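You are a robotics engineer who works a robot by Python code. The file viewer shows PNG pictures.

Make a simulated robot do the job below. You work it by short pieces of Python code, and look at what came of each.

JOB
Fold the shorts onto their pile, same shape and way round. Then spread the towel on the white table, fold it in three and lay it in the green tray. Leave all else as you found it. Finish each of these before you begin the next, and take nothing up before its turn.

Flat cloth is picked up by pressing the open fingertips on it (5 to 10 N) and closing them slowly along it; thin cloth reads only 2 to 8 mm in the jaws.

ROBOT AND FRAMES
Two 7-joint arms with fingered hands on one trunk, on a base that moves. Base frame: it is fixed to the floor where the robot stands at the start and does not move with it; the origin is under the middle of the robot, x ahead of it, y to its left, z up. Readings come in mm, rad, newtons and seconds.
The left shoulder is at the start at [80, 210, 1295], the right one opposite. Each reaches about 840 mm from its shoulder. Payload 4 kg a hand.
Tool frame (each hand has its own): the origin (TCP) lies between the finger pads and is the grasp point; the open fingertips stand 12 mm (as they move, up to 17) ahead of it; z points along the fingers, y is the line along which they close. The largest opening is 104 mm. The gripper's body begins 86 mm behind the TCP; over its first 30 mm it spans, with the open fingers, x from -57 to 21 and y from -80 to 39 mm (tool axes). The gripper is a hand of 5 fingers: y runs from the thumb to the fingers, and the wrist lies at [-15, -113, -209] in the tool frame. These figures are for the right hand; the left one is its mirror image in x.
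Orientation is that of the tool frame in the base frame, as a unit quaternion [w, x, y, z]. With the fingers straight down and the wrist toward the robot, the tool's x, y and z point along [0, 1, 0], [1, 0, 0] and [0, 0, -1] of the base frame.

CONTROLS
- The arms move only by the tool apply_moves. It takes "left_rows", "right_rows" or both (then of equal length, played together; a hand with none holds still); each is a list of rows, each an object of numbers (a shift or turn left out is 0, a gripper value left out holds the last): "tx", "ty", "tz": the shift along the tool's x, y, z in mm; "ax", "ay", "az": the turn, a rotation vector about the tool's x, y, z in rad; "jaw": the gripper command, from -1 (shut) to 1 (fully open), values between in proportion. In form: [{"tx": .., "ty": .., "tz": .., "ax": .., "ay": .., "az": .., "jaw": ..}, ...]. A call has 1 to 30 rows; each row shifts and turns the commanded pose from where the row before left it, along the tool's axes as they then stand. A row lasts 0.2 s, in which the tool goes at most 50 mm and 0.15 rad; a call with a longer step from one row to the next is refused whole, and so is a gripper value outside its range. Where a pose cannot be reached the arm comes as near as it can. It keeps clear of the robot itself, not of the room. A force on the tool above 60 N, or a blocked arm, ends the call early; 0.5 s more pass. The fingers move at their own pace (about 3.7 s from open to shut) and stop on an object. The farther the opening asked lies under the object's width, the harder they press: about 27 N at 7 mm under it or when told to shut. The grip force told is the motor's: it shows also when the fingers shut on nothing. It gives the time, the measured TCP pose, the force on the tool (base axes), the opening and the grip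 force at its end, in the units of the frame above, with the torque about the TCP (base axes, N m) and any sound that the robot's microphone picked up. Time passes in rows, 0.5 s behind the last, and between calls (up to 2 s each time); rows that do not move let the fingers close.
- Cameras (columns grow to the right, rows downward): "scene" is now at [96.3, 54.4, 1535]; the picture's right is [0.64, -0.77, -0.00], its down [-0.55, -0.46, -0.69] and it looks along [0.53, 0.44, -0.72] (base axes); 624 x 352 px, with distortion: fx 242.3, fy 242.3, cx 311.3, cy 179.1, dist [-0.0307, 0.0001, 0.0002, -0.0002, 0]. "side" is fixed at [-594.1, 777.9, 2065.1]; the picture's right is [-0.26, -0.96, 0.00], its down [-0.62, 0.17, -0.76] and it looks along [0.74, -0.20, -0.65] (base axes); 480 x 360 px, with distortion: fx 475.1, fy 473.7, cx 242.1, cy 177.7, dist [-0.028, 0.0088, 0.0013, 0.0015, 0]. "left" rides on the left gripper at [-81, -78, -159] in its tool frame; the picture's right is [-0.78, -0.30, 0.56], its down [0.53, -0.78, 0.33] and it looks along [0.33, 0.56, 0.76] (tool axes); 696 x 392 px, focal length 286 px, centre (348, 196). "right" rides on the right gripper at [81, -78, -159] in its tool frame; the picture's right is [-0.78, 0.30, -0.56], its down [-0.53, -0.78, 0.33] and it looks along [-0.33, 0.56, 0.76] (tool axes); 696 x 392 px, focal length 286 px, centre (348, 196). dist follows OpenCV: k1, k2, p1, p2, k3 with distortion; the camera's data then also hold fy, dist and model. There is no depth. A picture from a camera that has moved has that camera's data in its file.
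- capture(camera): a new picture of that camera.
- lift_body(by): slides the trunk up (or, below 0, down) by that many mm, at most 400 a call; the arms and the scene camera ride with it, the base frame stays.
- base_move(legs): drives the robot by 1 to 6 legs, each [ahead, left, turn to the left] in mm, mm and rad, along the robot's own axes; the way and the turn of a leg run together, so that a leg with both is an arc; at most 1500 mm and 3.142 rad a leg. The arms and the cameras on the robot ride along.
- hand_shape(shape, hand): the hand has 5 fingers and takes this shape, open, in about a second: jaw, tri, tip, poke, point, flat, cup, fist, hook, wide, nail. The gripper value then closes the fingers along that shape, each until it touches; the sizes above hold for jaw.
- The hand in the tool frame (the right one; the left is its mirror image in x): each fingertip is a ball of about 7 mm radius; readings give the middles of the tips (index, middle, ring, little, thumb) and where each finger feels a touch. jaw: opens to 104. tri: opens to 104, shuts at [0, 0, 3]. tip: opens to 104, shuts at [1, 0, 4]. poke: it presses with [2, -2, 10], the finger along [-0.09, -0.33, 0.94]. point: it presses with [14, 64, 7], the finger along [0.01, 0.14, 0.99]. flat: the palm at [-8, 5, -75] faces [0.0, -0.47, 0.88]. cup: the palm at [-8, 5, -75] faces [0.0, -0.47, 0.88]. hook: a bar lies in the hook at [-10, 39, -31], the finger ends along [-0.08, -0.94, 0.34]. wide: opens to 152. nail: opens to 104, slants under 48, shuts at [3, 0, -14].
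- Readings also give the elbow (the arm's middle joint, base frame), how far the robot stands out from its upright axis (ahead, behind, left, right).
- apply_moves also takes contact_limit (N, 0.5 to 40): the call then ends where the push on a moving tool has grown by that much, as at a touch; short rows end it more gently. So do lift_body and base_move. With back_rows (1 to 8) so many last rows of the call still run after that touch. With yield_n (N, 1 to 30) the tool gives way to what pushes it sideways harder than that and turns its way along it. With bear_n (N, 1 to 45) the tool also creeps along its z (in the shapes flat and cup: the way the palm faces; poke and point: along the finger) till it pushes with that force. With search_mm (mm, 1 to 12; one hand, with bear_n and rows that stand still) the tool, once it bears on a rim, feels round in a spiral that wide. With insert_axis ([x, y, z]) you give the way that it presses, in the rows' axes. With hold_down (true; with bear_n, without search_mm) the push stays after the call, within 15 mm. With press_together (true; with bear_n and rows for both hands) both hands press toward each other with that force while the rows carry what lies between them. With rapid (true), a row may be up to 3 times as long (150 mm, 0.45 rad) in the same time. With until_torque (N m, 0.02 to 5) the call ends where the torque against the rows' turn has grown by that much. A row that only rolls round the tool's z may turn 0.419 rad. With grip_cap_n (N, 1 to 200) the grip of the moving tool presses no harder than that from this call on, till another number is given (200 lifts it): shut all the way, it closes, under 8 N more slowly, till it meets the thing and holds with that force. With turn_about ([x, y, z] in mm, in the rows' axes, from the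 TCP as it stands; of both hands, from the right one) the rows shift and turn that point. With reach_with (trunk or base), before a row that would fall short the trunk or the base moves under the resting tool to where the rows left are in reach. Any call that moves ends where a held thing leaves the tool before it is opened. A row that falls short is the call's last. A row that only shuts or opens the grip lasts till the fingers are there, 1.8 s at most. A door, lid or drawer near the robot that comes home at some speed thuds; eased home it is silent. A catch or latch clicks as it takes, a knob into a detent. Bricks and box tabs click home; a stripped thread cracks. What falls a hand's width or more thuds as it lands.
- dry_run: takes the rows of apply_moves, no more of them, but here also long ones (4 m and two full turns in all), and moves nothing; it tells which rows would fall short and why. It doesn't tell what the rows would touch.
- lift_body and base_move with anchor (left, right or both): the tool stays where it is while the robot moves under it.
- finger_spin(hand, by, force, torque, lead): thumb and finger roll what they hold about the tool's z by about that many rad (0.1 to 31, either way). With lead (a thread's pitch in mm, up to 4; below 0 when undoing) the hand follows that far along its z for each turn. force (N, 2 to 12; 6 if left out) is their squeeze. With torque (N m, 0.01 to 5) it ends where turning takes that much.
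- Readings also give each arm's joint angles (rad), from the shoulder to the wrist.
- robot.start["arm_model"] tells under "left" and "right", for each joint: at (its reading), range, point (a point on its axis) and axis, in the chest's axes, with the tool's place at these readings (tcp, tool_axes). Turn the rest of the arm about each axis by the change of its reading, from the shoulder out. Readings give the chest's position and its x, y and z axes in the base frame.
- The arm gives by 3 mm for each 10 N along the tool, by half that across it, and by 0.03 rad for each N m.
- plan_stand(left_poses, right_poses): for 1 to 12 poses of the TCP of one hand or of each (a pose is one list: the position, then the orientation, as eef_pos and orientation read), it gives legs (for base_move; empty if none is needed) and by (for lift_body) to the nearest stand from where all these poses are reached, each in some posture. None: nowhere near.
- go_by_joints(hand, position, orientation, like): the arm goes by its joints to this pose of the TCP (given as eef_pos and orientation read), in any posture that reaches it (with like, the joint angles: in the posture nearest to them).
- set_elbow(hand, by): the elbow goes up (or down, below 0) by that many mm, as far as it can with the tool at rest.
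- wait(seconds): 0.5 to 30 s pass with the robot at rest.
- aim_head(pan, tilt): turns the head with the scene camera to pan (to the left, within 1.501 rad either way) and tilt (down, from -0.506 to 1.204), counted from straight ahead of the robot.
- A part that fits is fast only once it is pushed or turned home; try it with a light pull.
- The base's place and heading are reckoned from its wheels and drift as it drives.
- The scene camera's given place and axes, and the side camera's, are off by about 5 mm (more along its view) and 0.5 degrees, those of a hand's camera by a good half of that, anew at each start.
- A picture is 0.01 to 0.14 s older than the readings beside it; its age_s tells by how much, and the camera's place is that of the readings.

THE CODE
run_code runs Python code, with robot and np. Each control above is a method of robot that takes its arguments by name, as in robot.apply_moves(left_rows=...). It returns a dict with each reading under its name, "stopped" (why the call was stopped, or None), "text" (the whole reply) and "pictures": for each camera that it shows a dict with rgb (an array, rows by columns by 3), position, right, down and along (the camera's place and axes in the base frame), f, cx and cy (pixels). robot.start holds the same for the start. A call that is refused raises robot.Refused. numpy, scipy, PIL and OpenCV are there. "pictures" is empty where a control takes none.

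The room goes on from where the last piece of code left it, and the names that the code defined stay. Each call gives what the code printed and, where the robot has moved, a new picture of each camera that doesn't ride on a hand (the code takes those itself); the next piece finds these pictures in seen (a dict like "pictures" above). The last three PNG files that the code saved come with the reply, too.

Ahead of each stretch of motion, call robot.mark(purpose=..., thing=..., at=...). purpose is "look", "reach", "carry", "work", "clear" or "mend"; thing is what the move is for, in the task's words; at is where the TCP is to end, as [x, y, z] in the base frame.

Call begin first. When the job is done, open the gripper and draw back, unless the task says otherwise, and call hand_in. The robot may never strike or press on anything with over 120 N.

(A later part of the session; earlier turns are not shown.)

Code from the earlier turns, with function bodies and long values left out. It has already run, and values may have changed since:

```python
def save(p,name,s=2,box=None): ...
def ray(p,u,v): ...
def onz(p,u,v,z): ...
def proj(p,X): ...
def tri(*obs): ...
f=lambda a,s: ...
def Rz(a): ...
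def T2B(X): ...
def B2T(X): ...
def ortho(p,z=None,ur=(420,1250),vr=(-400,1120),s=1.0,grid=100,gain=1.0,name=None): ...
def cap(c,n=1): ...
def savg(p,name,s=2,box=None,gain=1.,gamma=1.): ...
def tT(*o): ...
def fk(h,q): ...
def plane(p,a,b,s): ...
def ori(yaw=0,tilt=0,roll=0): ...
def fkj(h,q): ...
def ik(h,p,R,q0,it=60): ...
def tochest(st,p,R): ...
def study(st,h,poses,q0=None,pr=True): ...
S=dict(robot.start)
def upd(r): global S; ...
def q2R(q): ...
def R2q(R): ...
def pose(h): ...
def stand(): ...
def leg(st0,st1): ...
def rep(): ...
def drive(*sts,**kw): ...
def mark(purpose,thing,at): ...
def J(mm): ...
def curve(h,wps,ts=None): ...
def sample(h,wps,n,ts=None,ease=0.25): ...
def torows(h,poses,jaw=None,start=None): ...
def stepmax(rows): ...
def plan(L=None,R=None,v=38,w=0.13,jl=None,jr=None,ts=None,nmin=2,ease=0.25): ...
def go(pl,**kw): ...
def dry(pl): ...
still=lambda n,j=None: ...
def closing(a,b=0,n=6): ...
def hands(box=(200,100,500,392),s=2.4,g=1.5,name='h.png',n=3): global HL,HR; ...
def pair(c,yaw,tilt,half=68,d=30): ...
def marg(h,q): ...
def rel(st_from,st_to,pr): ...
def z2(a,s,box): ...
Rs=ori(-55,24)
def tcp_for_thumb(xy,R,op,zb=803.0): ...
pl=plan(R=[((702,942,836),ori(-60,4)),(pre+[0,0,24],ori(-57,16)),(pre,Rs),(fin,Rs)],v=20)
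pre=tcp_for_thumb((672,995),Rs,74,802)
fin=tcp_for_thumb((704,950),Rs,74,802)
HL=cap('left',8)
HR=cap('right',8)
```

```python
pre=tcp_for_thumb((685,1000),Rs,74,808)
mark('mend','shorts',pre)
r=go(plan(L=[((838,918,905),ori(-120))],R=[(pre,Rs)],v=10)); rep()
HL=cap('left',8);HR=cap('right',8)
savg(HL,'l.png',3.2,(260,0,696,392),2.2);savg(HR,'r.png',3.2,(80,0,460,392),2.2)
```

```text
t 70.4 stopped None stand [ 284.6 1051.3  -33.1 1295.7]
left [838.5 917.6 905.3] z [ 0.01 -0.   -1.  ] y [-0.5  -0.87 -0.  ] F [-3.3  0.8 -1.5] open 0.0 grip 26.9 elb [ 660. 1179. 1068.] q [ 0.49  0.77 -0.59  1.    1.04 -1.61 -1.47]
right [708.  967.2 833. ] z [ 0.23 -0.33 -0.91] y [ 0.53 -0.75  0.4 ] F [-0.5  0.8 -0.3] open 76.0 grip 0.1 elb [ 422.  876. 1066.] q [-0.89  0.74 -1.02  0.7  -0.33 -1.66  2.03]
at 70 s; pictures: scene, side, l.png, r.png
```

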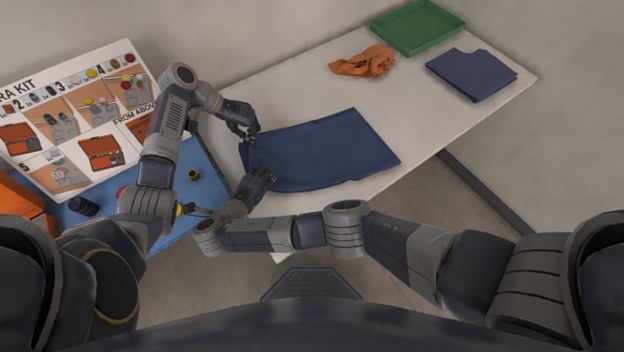

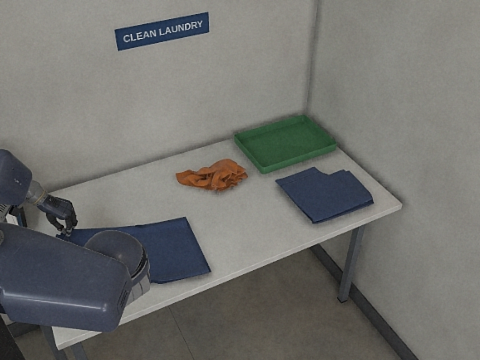

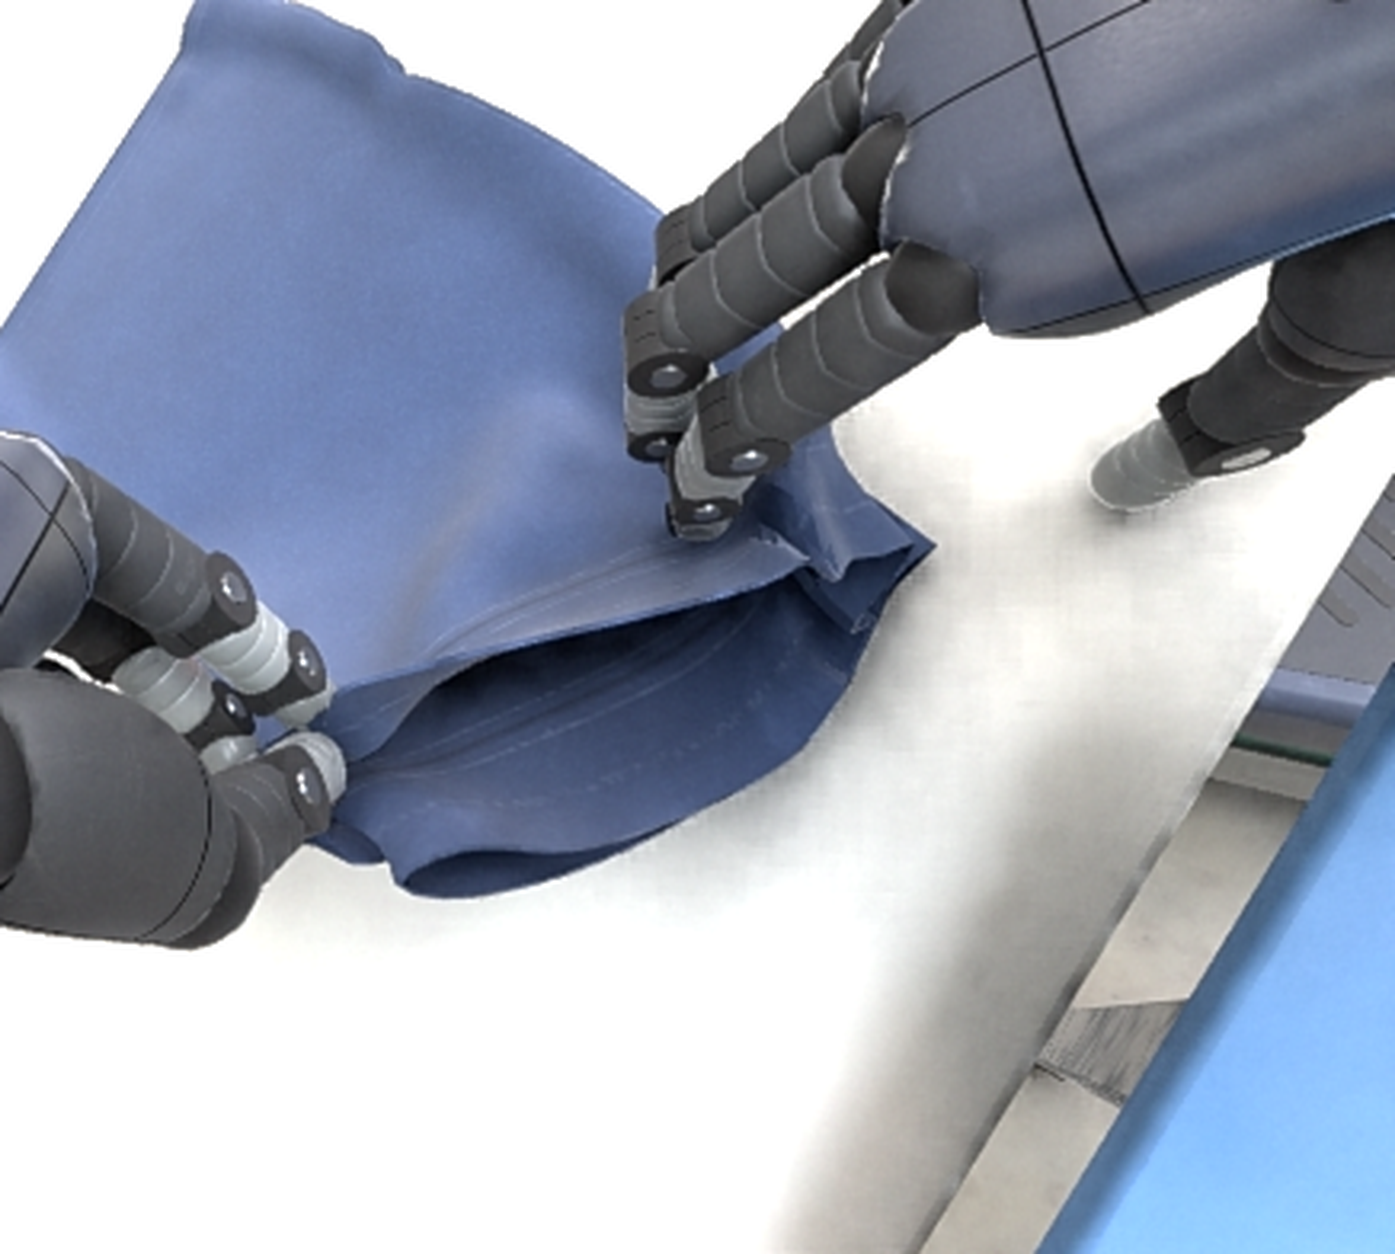

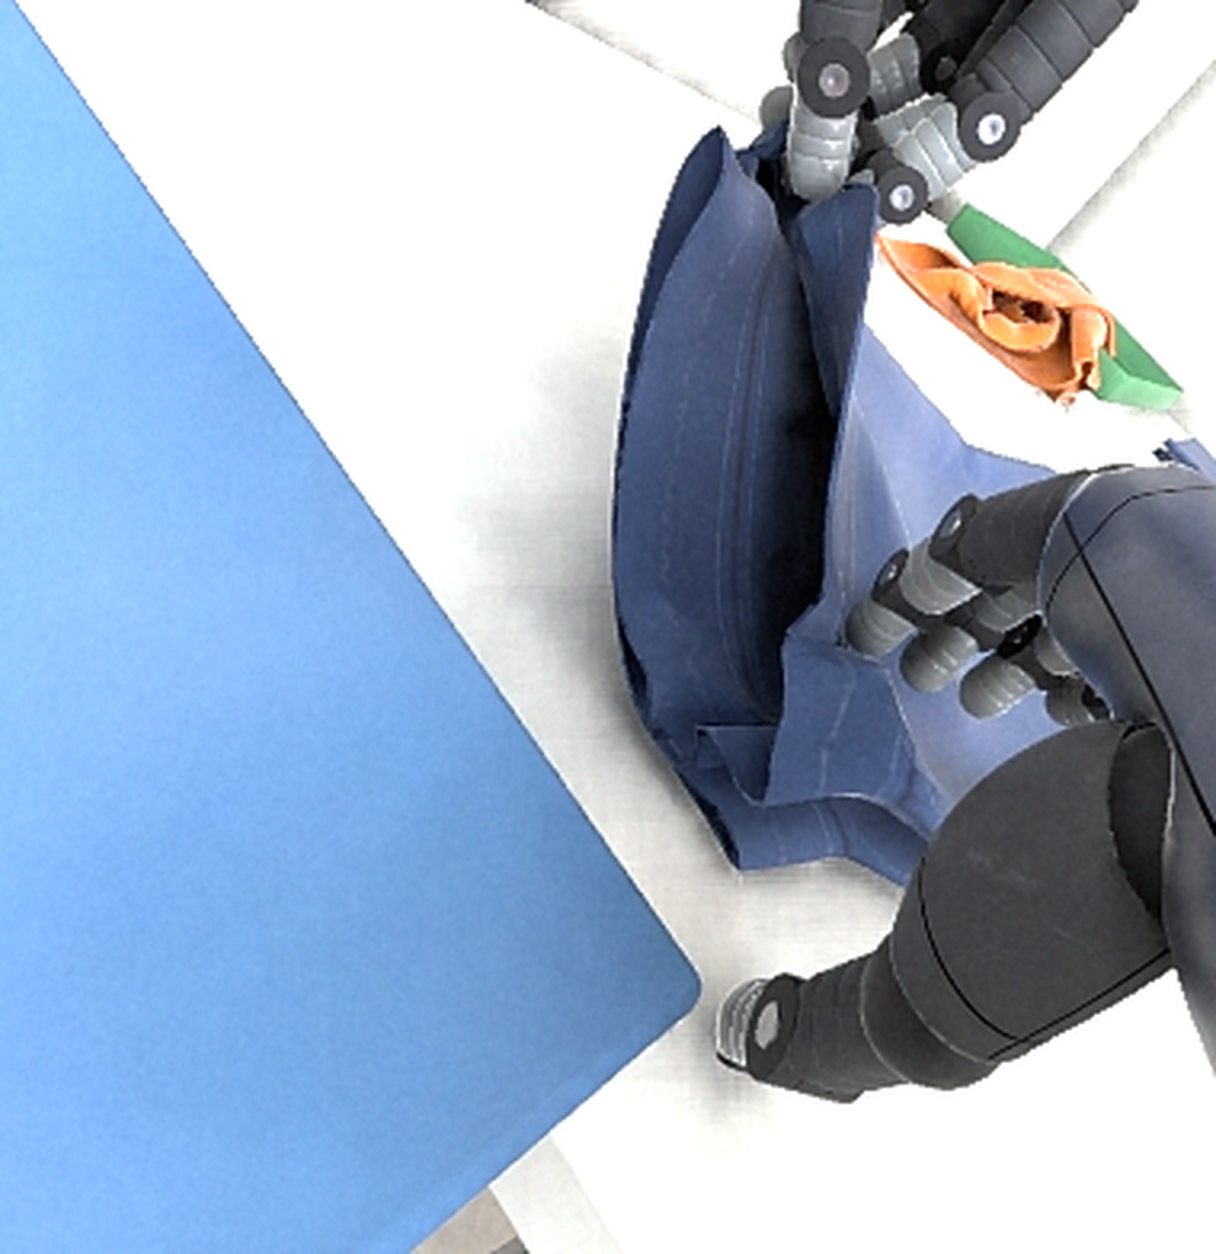

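```python
print('bot',tT((HL,*z2((935,546),3.2,(260,0))),(HR,*z2((738,868),3.2,(80,0)))),'top',tT((HL,*z2((910,545),3.2,(260,0))),(HR,*z2((765,805),3.2,(80,0)))))
r=go(plan(L=[((838,905,925),ori(-120)),((835,865,975),ori(-120))],R=[((690,970,862),ori(-55,26)),((680,962,868),ori(-55,28))],ts=[.45,1],v=14,jr=96)); rep()
HL=cap('left',8);HR=cap('right',8)
savg(HL,'l.png',3.2,(260,0,696,392),2.2);savg(HR,'r.png',3.2,(80,0,460,392),2.2)
```

```text
bot (array([710., 974., 805.]), [1.9, 1.9]) top (array([716., 972., 820.]), [1.5, 1.5])
t 73.2 stopped None stand [ 284.6 1051.3  -33.1 1295.7]
left [834.4 865.4 974.9] z [-0.01  0.   -1.  ] y [-0.5  -0.86  0.  ] F [-2.5  0.  -3.7] open 0.0 grip 27.2 elb [ 687. 1147. 1098.] q [ 0.36  0.91 -0.56  1.    1.08 -1.66 -1.3 ]
right [680.4 962.  868.3] z [ 0.27 -0.39 -0.88] y [ 0.5  -0.72  0.47] F [-0.5  0.7 -0.6] open 96.6 grip 0.1 elb [ 411.  856. 1054.] q [-0.8   0.67 -1.08  0.93 -0.44 -1.84  1.98]
at 73 s; pictures: scene, side, l.png, r.png
```

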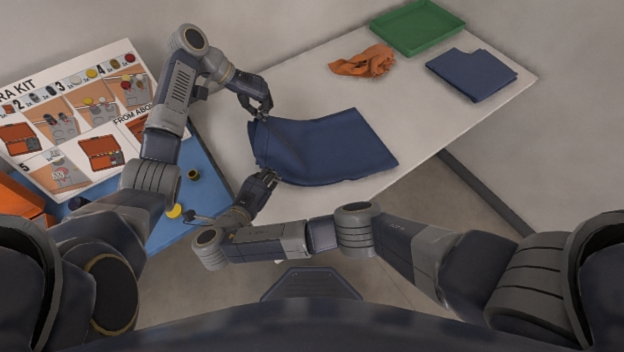

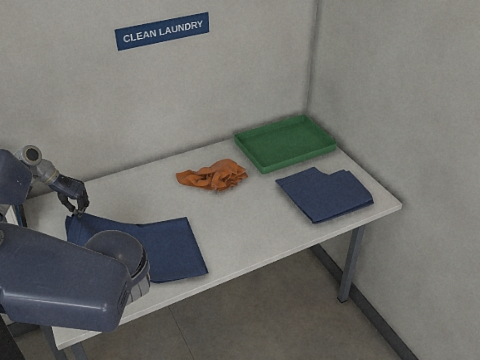

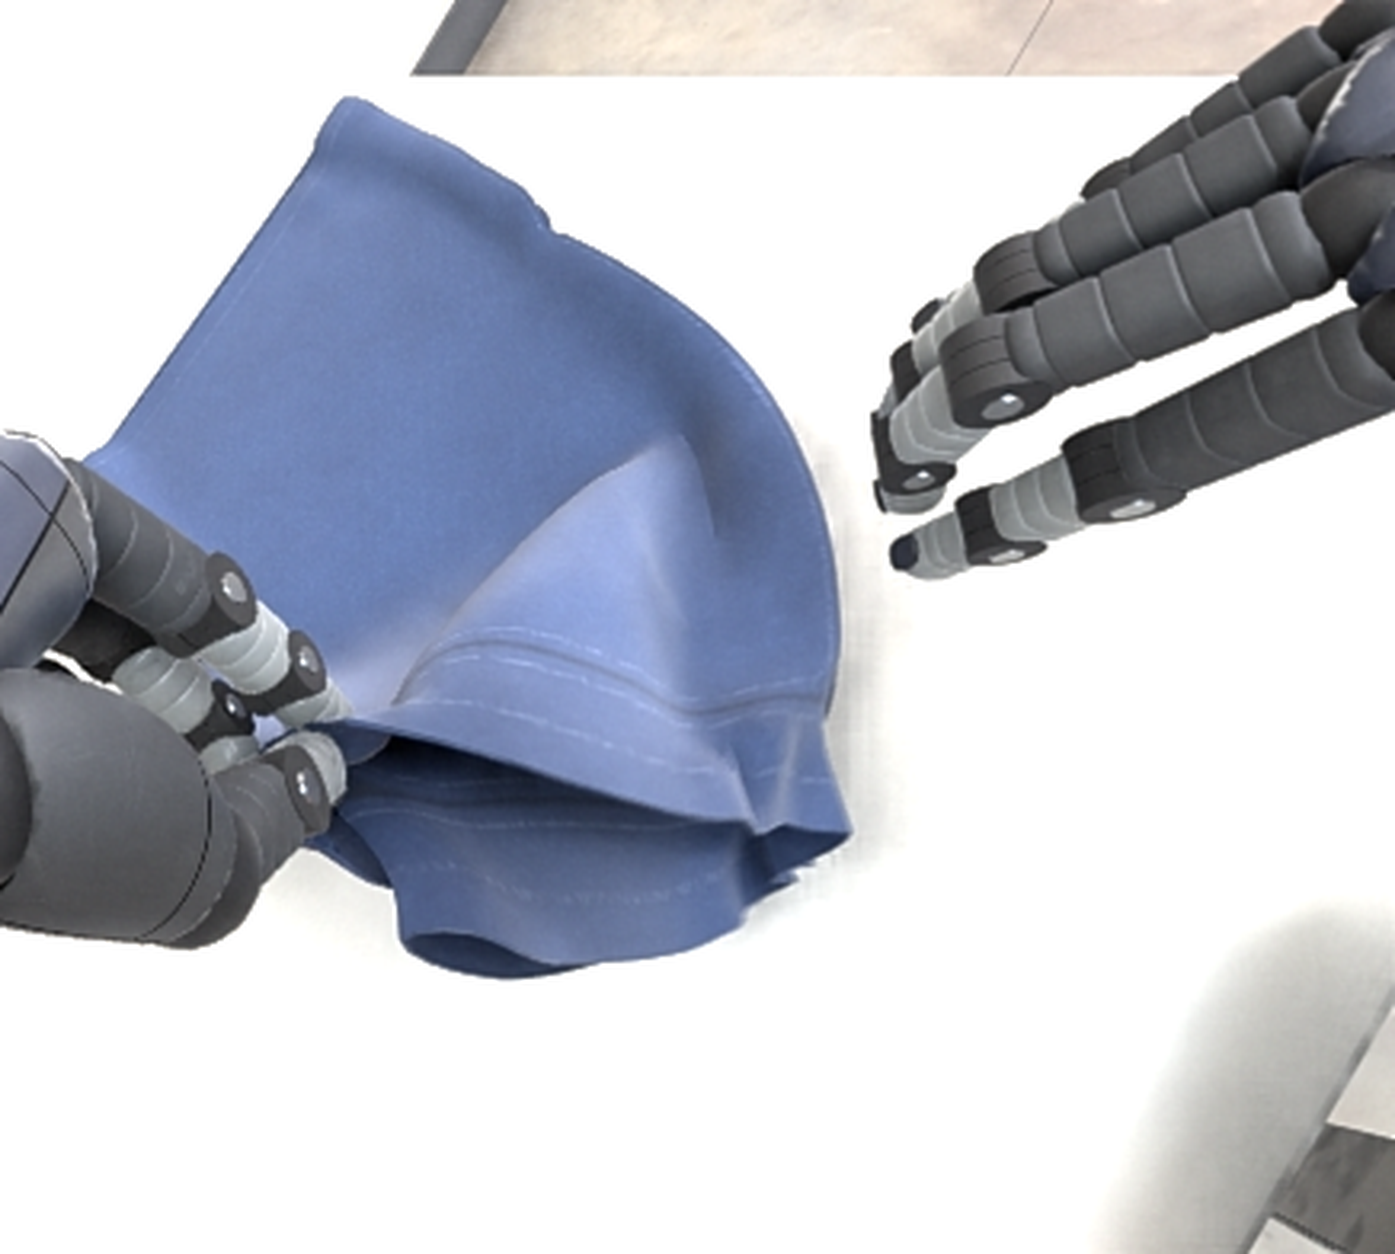

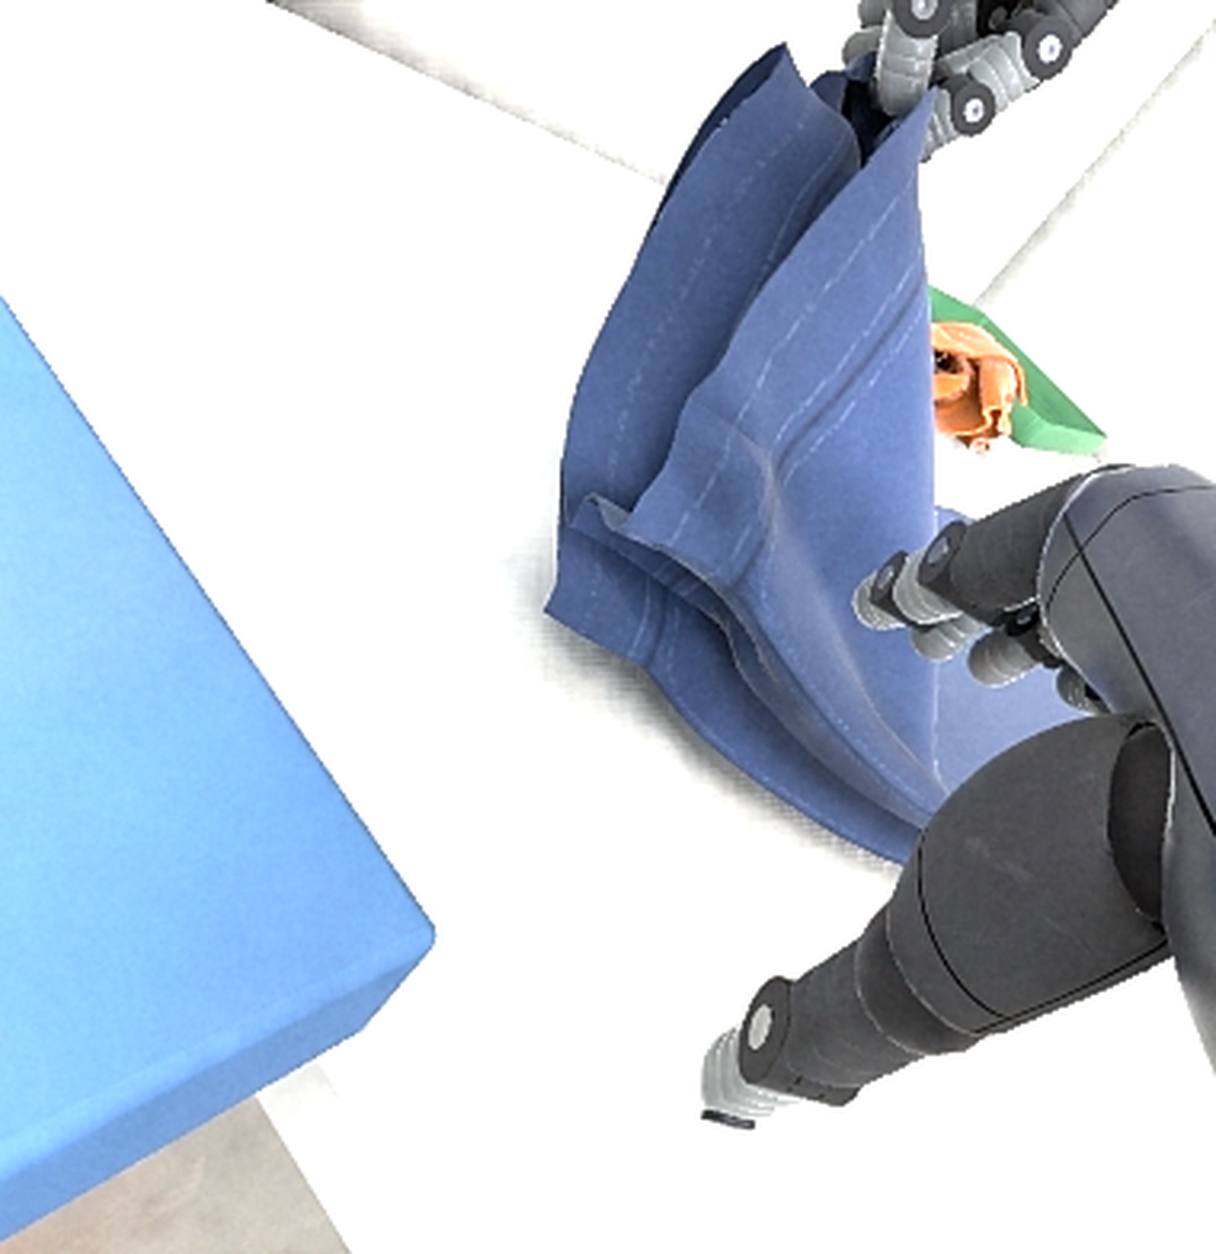

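```python
A=cap('scene',8)
for n,a,b in[('top corner',(852,832),(628,520)),('top seam',(826,700),(738,590)),('P2 kink',(797,880),(592,496)),('bot corner',(815,866),(546,610)),('bot corner2',(742,922),(546,610)),('P1 kink',(755,832),(688,405)),('loop',(402,942),(783,42)),('cone tip',(682,437),(935,800))]:
    print(n,tT((HL,*z2(a,3.2,(260,0))),(HR,*z2(b,3.2,(80,0)))))
for z in (805,815,825,835,845):
    X=onz(HR,*z2((546,610),3.2,(80,0)),z); Y=onz(HR,*z2((648,668),3.2,(80,0)),z)
    print(z,B2T(X).round(),((proj(HL,X)[0][0]-[260,0])*3.2).round(),((proj(A,X)[0][0]-[230,95])*8).round(),B2T(Y).round())
savg(A,'c.png',8,(230,95,410,205),2.2); savg(HL,'l.png',9,(440,200,560,310),2.4)
```

```text
top corner (array([774., 937., 854.]), [0.8, 0.8])
top seam (array([746., 916., 855.]), [1.2, 1.2])
P2 kink (array([792., 931., 846.]), [0.5, 0.5])
bot corner (array([784., 927., 807.]), [1.0, 1.0])
bot corner2 (array([803., 911., 789.]), [7.4, 7.4])
P1 kink (array([788., 923., 883.]), [0.6, 0.6])
loop (array([847., 896., 962.]), [0.5, 0.5])
cone tip (array([669., 819., 810.]), [3.4, 3.4])
805 [786. 925. 805.] [806. 872.] [246. 596.] [758. 904. 805.]
815 [778. 937. 815.] [857. 870.] [224. 612.] [752. 917. 815.]
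825 [771. 949. 825.] [915. 868.] [201. 627.] [747. 930. 825.]
835 [764. 962. 835.] [980. 865.] [177. 644.] [741. 944. 835.]
845 [757. 974. 845.] [1055.  862.] [153. 661.] [736. 957. 845.]
at 73 s; pictures: c.png, l.png
```

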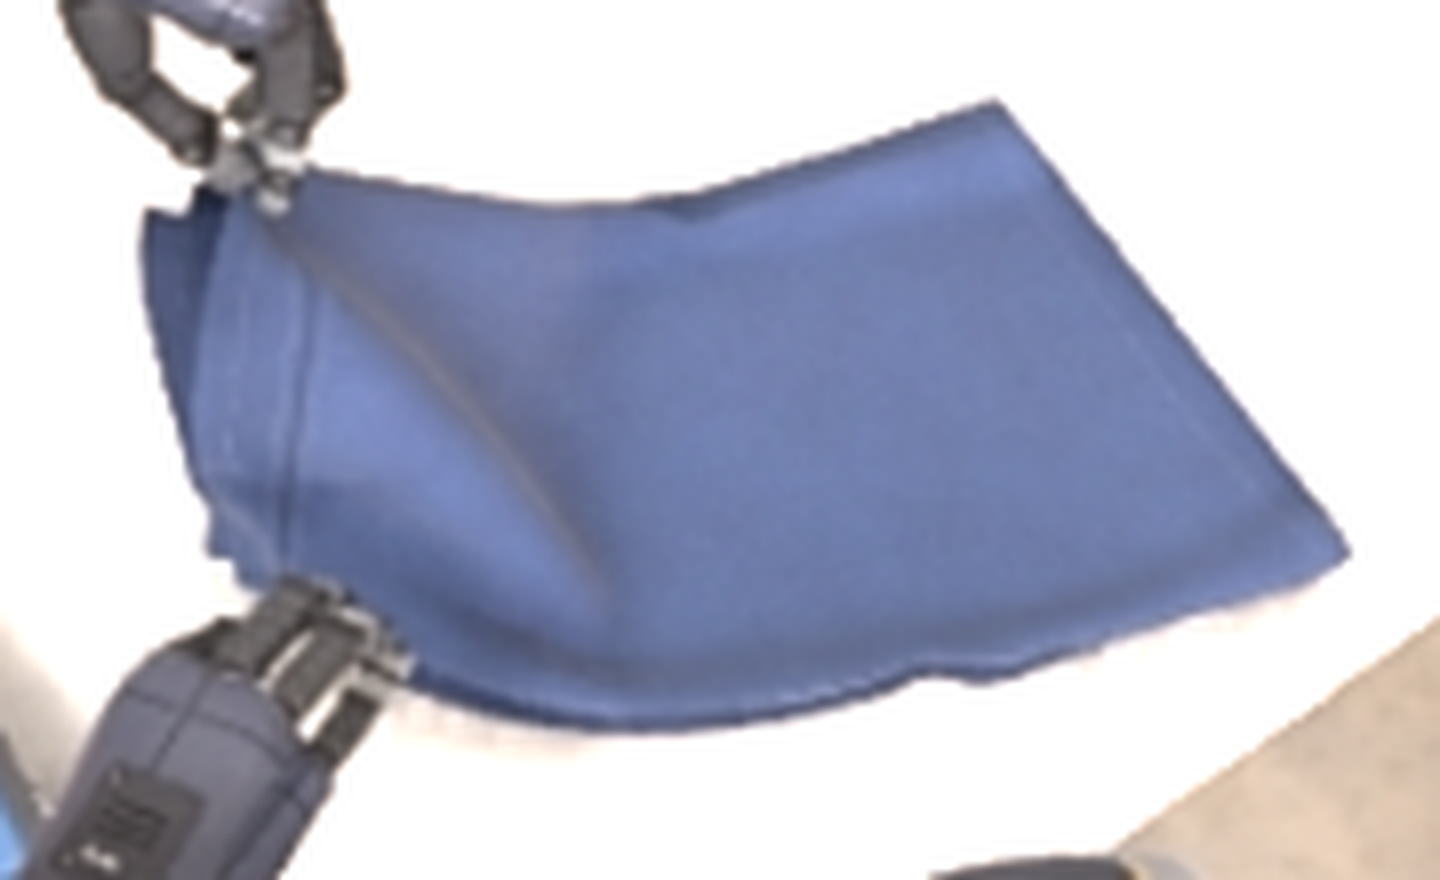

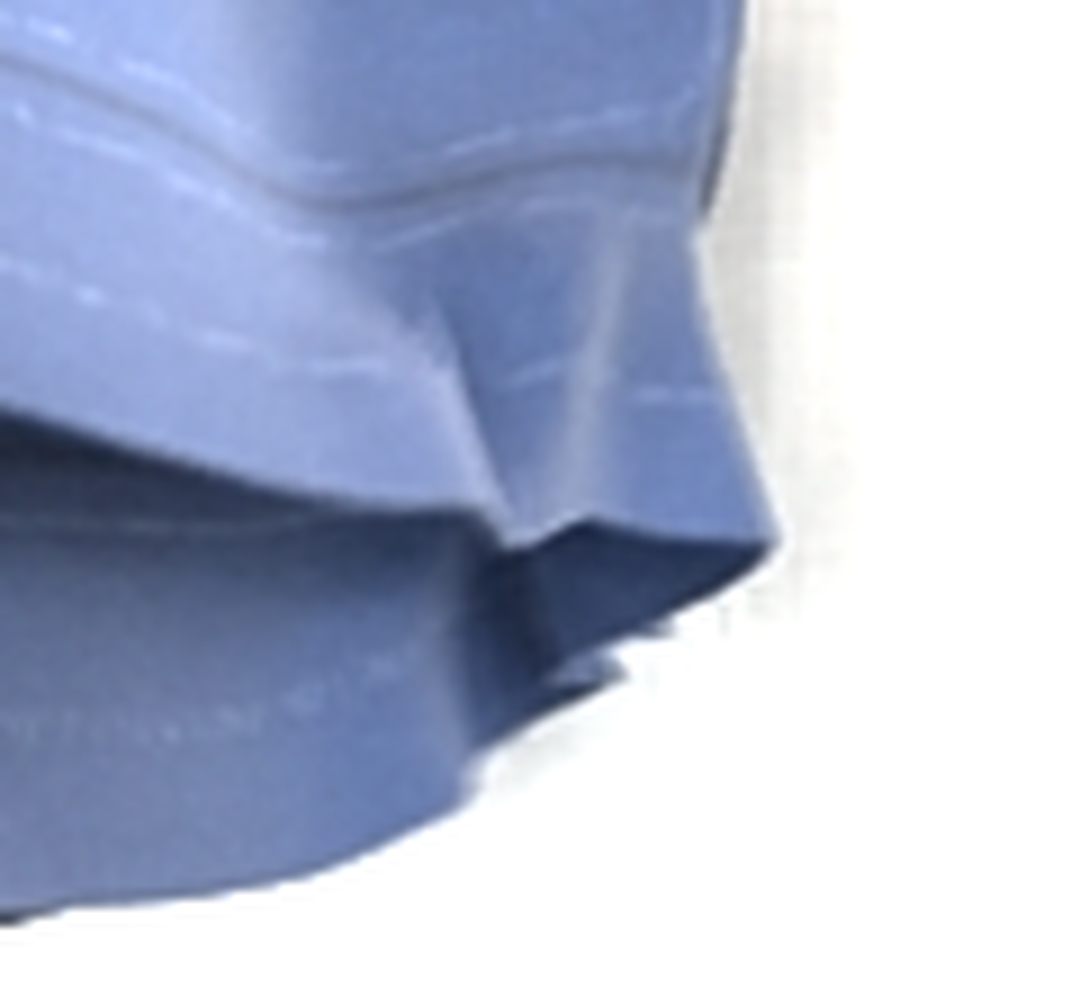

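```python
pl=plan(L=[((830,785,1040),ori(-115))],R=[((680,915,905),ori(-48,52))],v=14,jr=100); dry(pl)
r=go(pl); rep()
HL=cap('left',8);HR=cap('right',8);A=cap('scene',8)
savg(HL,'l.png',3.2,(260,0,696,392),2.2);savg(HR,'r.png',3.2,(80,0,460,392),2.2);savg(A,'c.png',7,(230,65,420,215),2.2)
```

```text
9 rows every row is in reach
left fingertips at the last pose, as now bent (base frame): [[632.0, 933.0, 1034.0], [653.0, 936.0, 1038.0], [670.0, 936.0, 1040.0], [684.0, 930.0, 1053.0], [639.0, 943.0, 1041.0]]
right fingertips at the last pose, as now bent (base frame): [[503.0, 1022.0, 945.0], [493.0, 1008.0, 947.0], [481.0, 997.0, 949.0], [460.0, 993.0, 957.0], [444.0, 1057.0, 859.0]]
t 75.7 stopped None stand [ 284.6 1051.3  -33.1 1295. ]
left [ 830.1  784.5 1040.5] z [ 0.01 -0.   -1.  ] y [-0.43 -0.9  -0.  ] F [-1.2  3.6 -3.7] open 0.0 grip 26.9 elb [ 707. 1097. 1142.] q [ 0.19  1.09 -0.55  0.9   1.1  -1.59 -1.08]
right [679.8 914.6 904.9] z [ 0.53 -0.59 -0.61] y [ 0.41 -0.46  0.79] F [-1.1  3.3  0.4] open 94.6 grip 0.2 elb [ 397.  819. 1043.] q [-0.61  0.59 -1.39  0.98 -0.78 -1.92  2.  ]
at 76 s; pictures: scene, side, l.png, r.png, c.png
```

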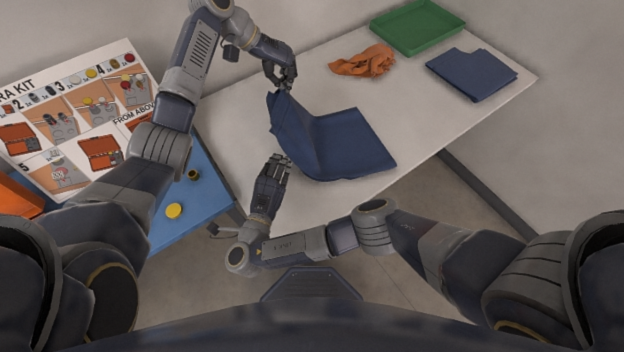

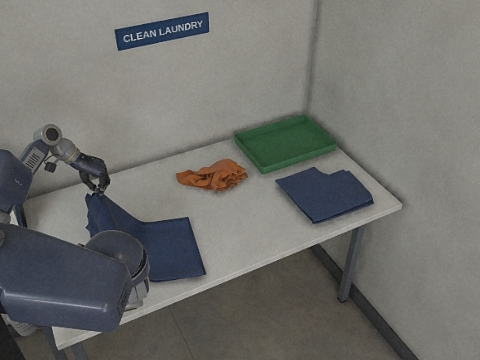

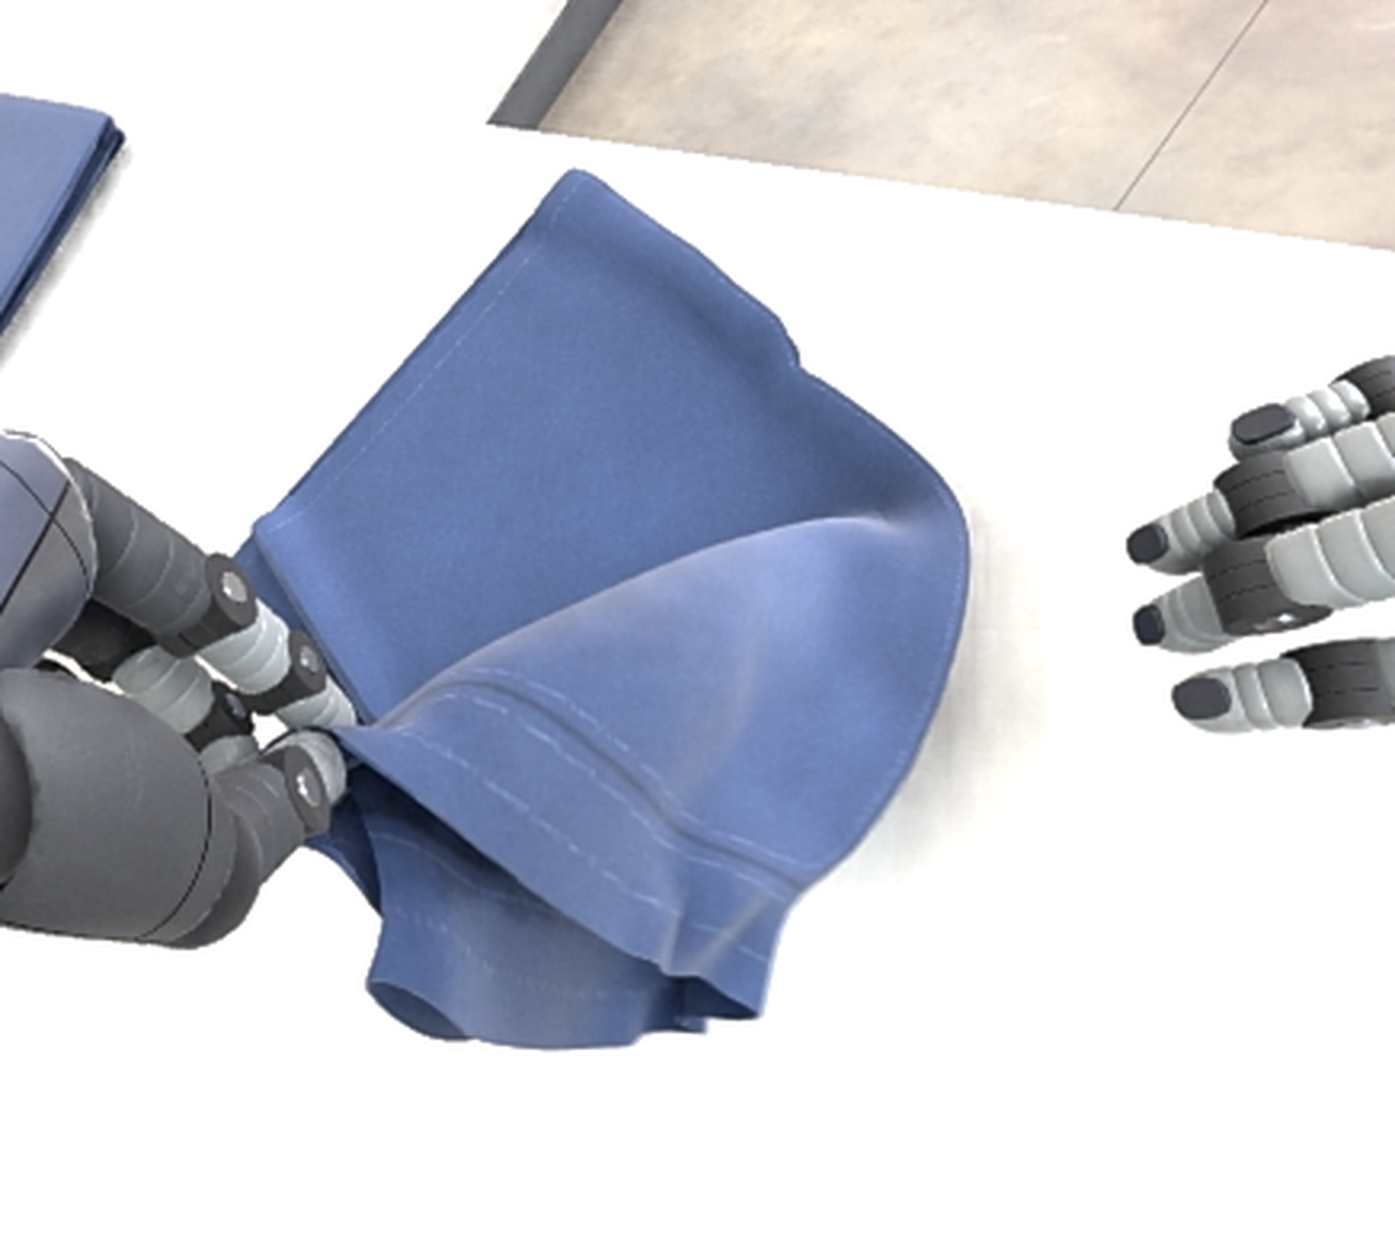

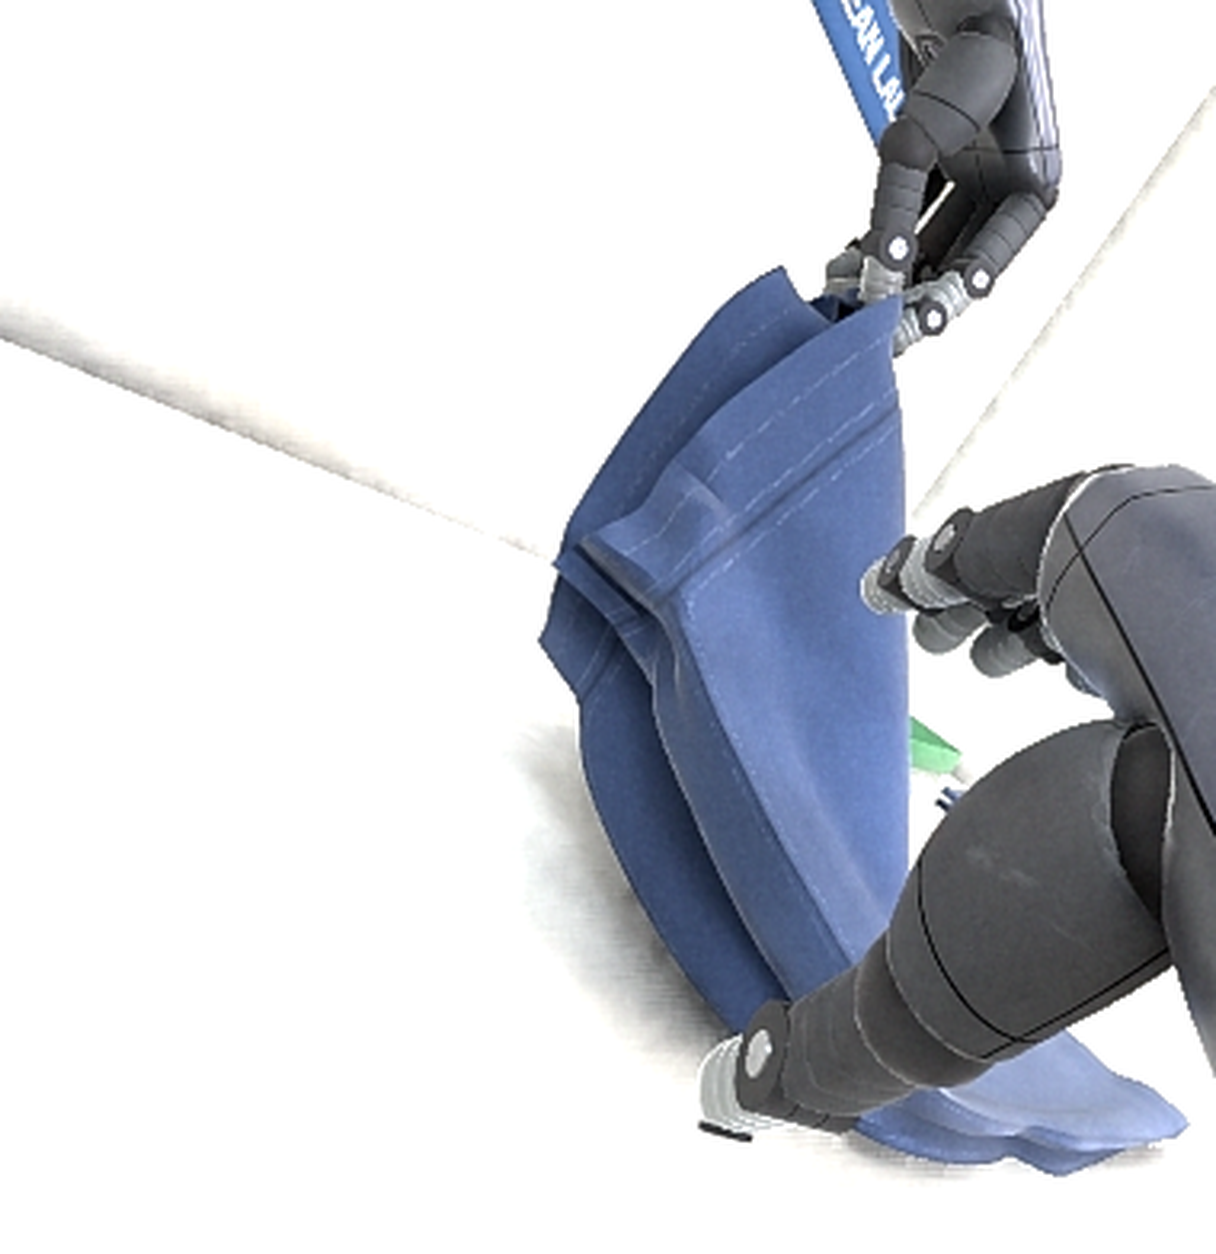

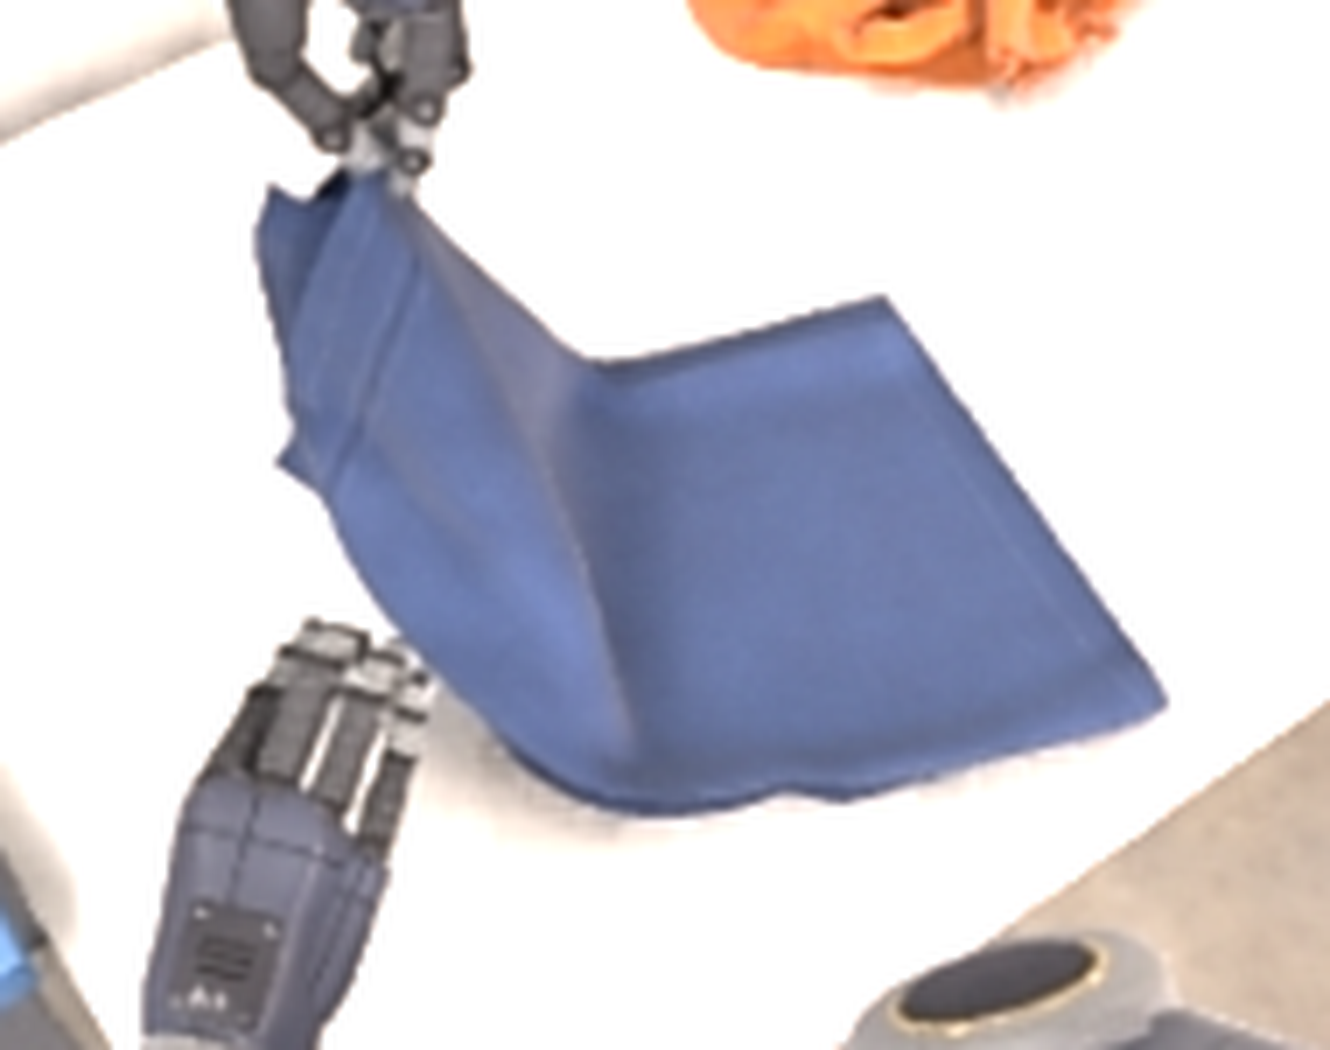

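```python
for n,a,b in[('top corner',(760,1018),(580,543)),('top seam',(797,890),(655,603)),('P2 kink',(706,1032),(553,565)),('P1 kink',(668,972),(675,460)),('loop',(367,988),(780,267))]:
    print(n,tT((HL,*z2(a,3.2,(260,0))),(HR,*z2(b,3.2,(80,0)))))
for b in [(540,640),(580,702),(590,800),(660,935)]:
  o,rr_=ray(HR,*z2(b,3.2,(80,0)))
  for t in (240,260,280,300,320):
    X=o+rr_*t; print(b,t,B2T(X).round(),((proj(HL,X)[0][0]-[260,0])*3.2).round(),((proj(A,X)[0][0]-[230,65])*7).round())
SIc=cap('side',8); savg(SIc,'c.png',10,(60,160,160,250),2.2)
```

```text
top corner (array([820., 857., 903.]), [1.1, 1.1])
top seam (array([787., 847., 902.]), [3.2, 3.2])
P2 kink (array([833., 847., 890.]), [0.2, 0.2])
P1 kink (array([821., 840., 943.]), [0.6, 0.6])
loop (array([ 852.,  815., 1026.]), [0.0, 0.0])
(540, 640) 240 [768. 914. 887.] [1121. 1029.] [222. 656.]
(540, 640) 260 [780. 898. 882.] [1017. 1020.] [242. 625.]
(540, 640) 280 [792. 883. 878.] [ 925. 1013.] [262. 596.]
(540, 640) 300 [804. 868. 873.] [ 843. 1006.] [280. 567.]
(540, 640) 320 [816. 852. 869.] [ 769. 1000.] [298. 540.]
(580, 702) 240 [754. 905. 879.] [1115.  959.] [258. 680.]
(580, 702) 260 [765. 889. 874.] [1015.  950.] [280. 651.]
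(580, 702) 280 [775. 873. 869.] [927. 941.] [301. 623.]
(580, 702) 300 [786. 857. 864.] [849. 934.] [322. 596.]
(580, 702) 320 [797. 841. 859.] [779. 927.] [342. 570.]
(590, 800) 240 [737. 902. 862.] [1128.  905.] [289. 723.]
(590, 800) 260 [747. 885. 855.] [1035.  895.] [313. 698.]
(590, 800) 280 [756. 869. 848.] [953. 886.] [336. 673.]
(590, 800) 300 [766. 853. 842.] [880. 879.] [359. 649.]
(590, 800) 320 [775. 836. 835.] [815. 872.] [380. 626.]
(660, 935) 240 [705. 893. 846.] [1156.  799.] [348. 785.]
(660, 935) 260 [712. 876. 838.] [1069.  788.] [375. 763.]
(660, 935) 280 [718. 859. 830.] [992. 778.] [402. 742.]
(660, 935) 300 [725. 842. 822.] [924. 770.] [427. 722.]
(660, 935) 320 [732. 825. 814.] [864. 762.] [452. 703.]
at 76 s; pictures: c.png
```

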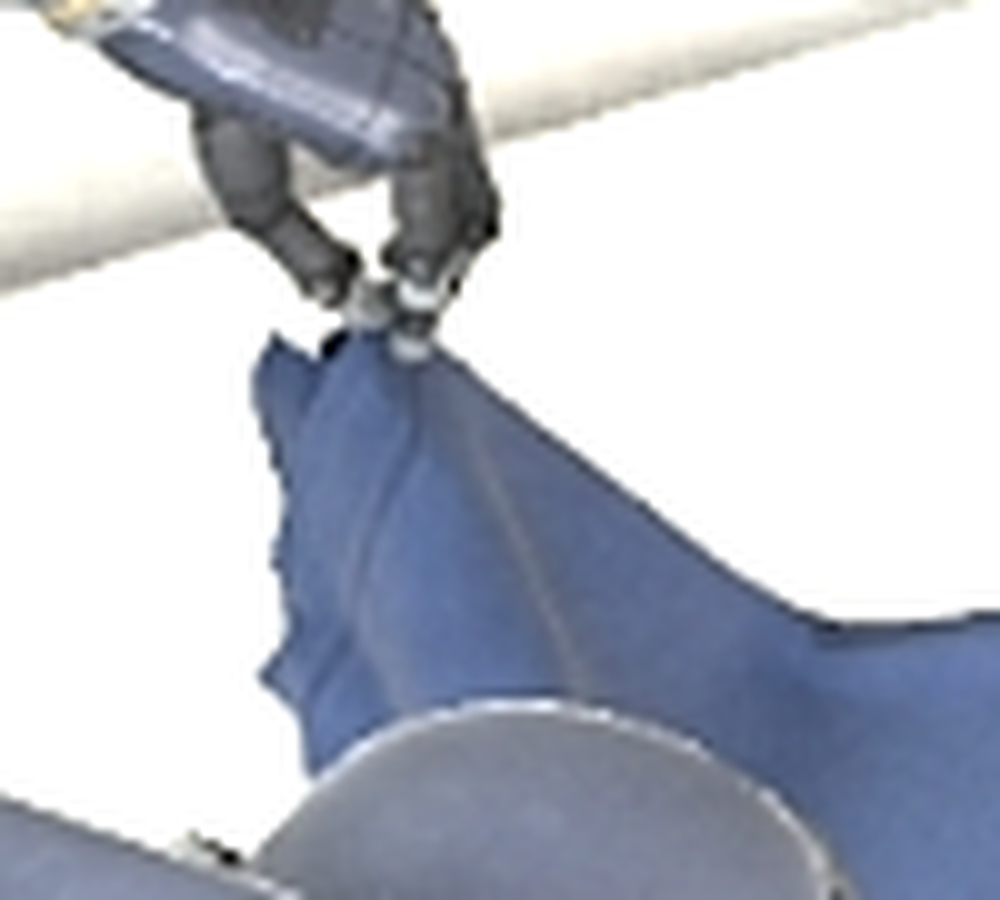

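```python
ortho(A,z=805,name='o1.png',ur=(450,1100),vr=(350,1100),s=1.5,grid=50,gain=1.5)
ortho(HL,z=805,name='o2.png',ur=(450,1100),vr=(350,1100),s=1.5,grid=50,gain=1.5)
for n,a in [('blue corner',(435,935))]: pass
```

```text
at 76 s; pictures: o1.png, o2.png
```

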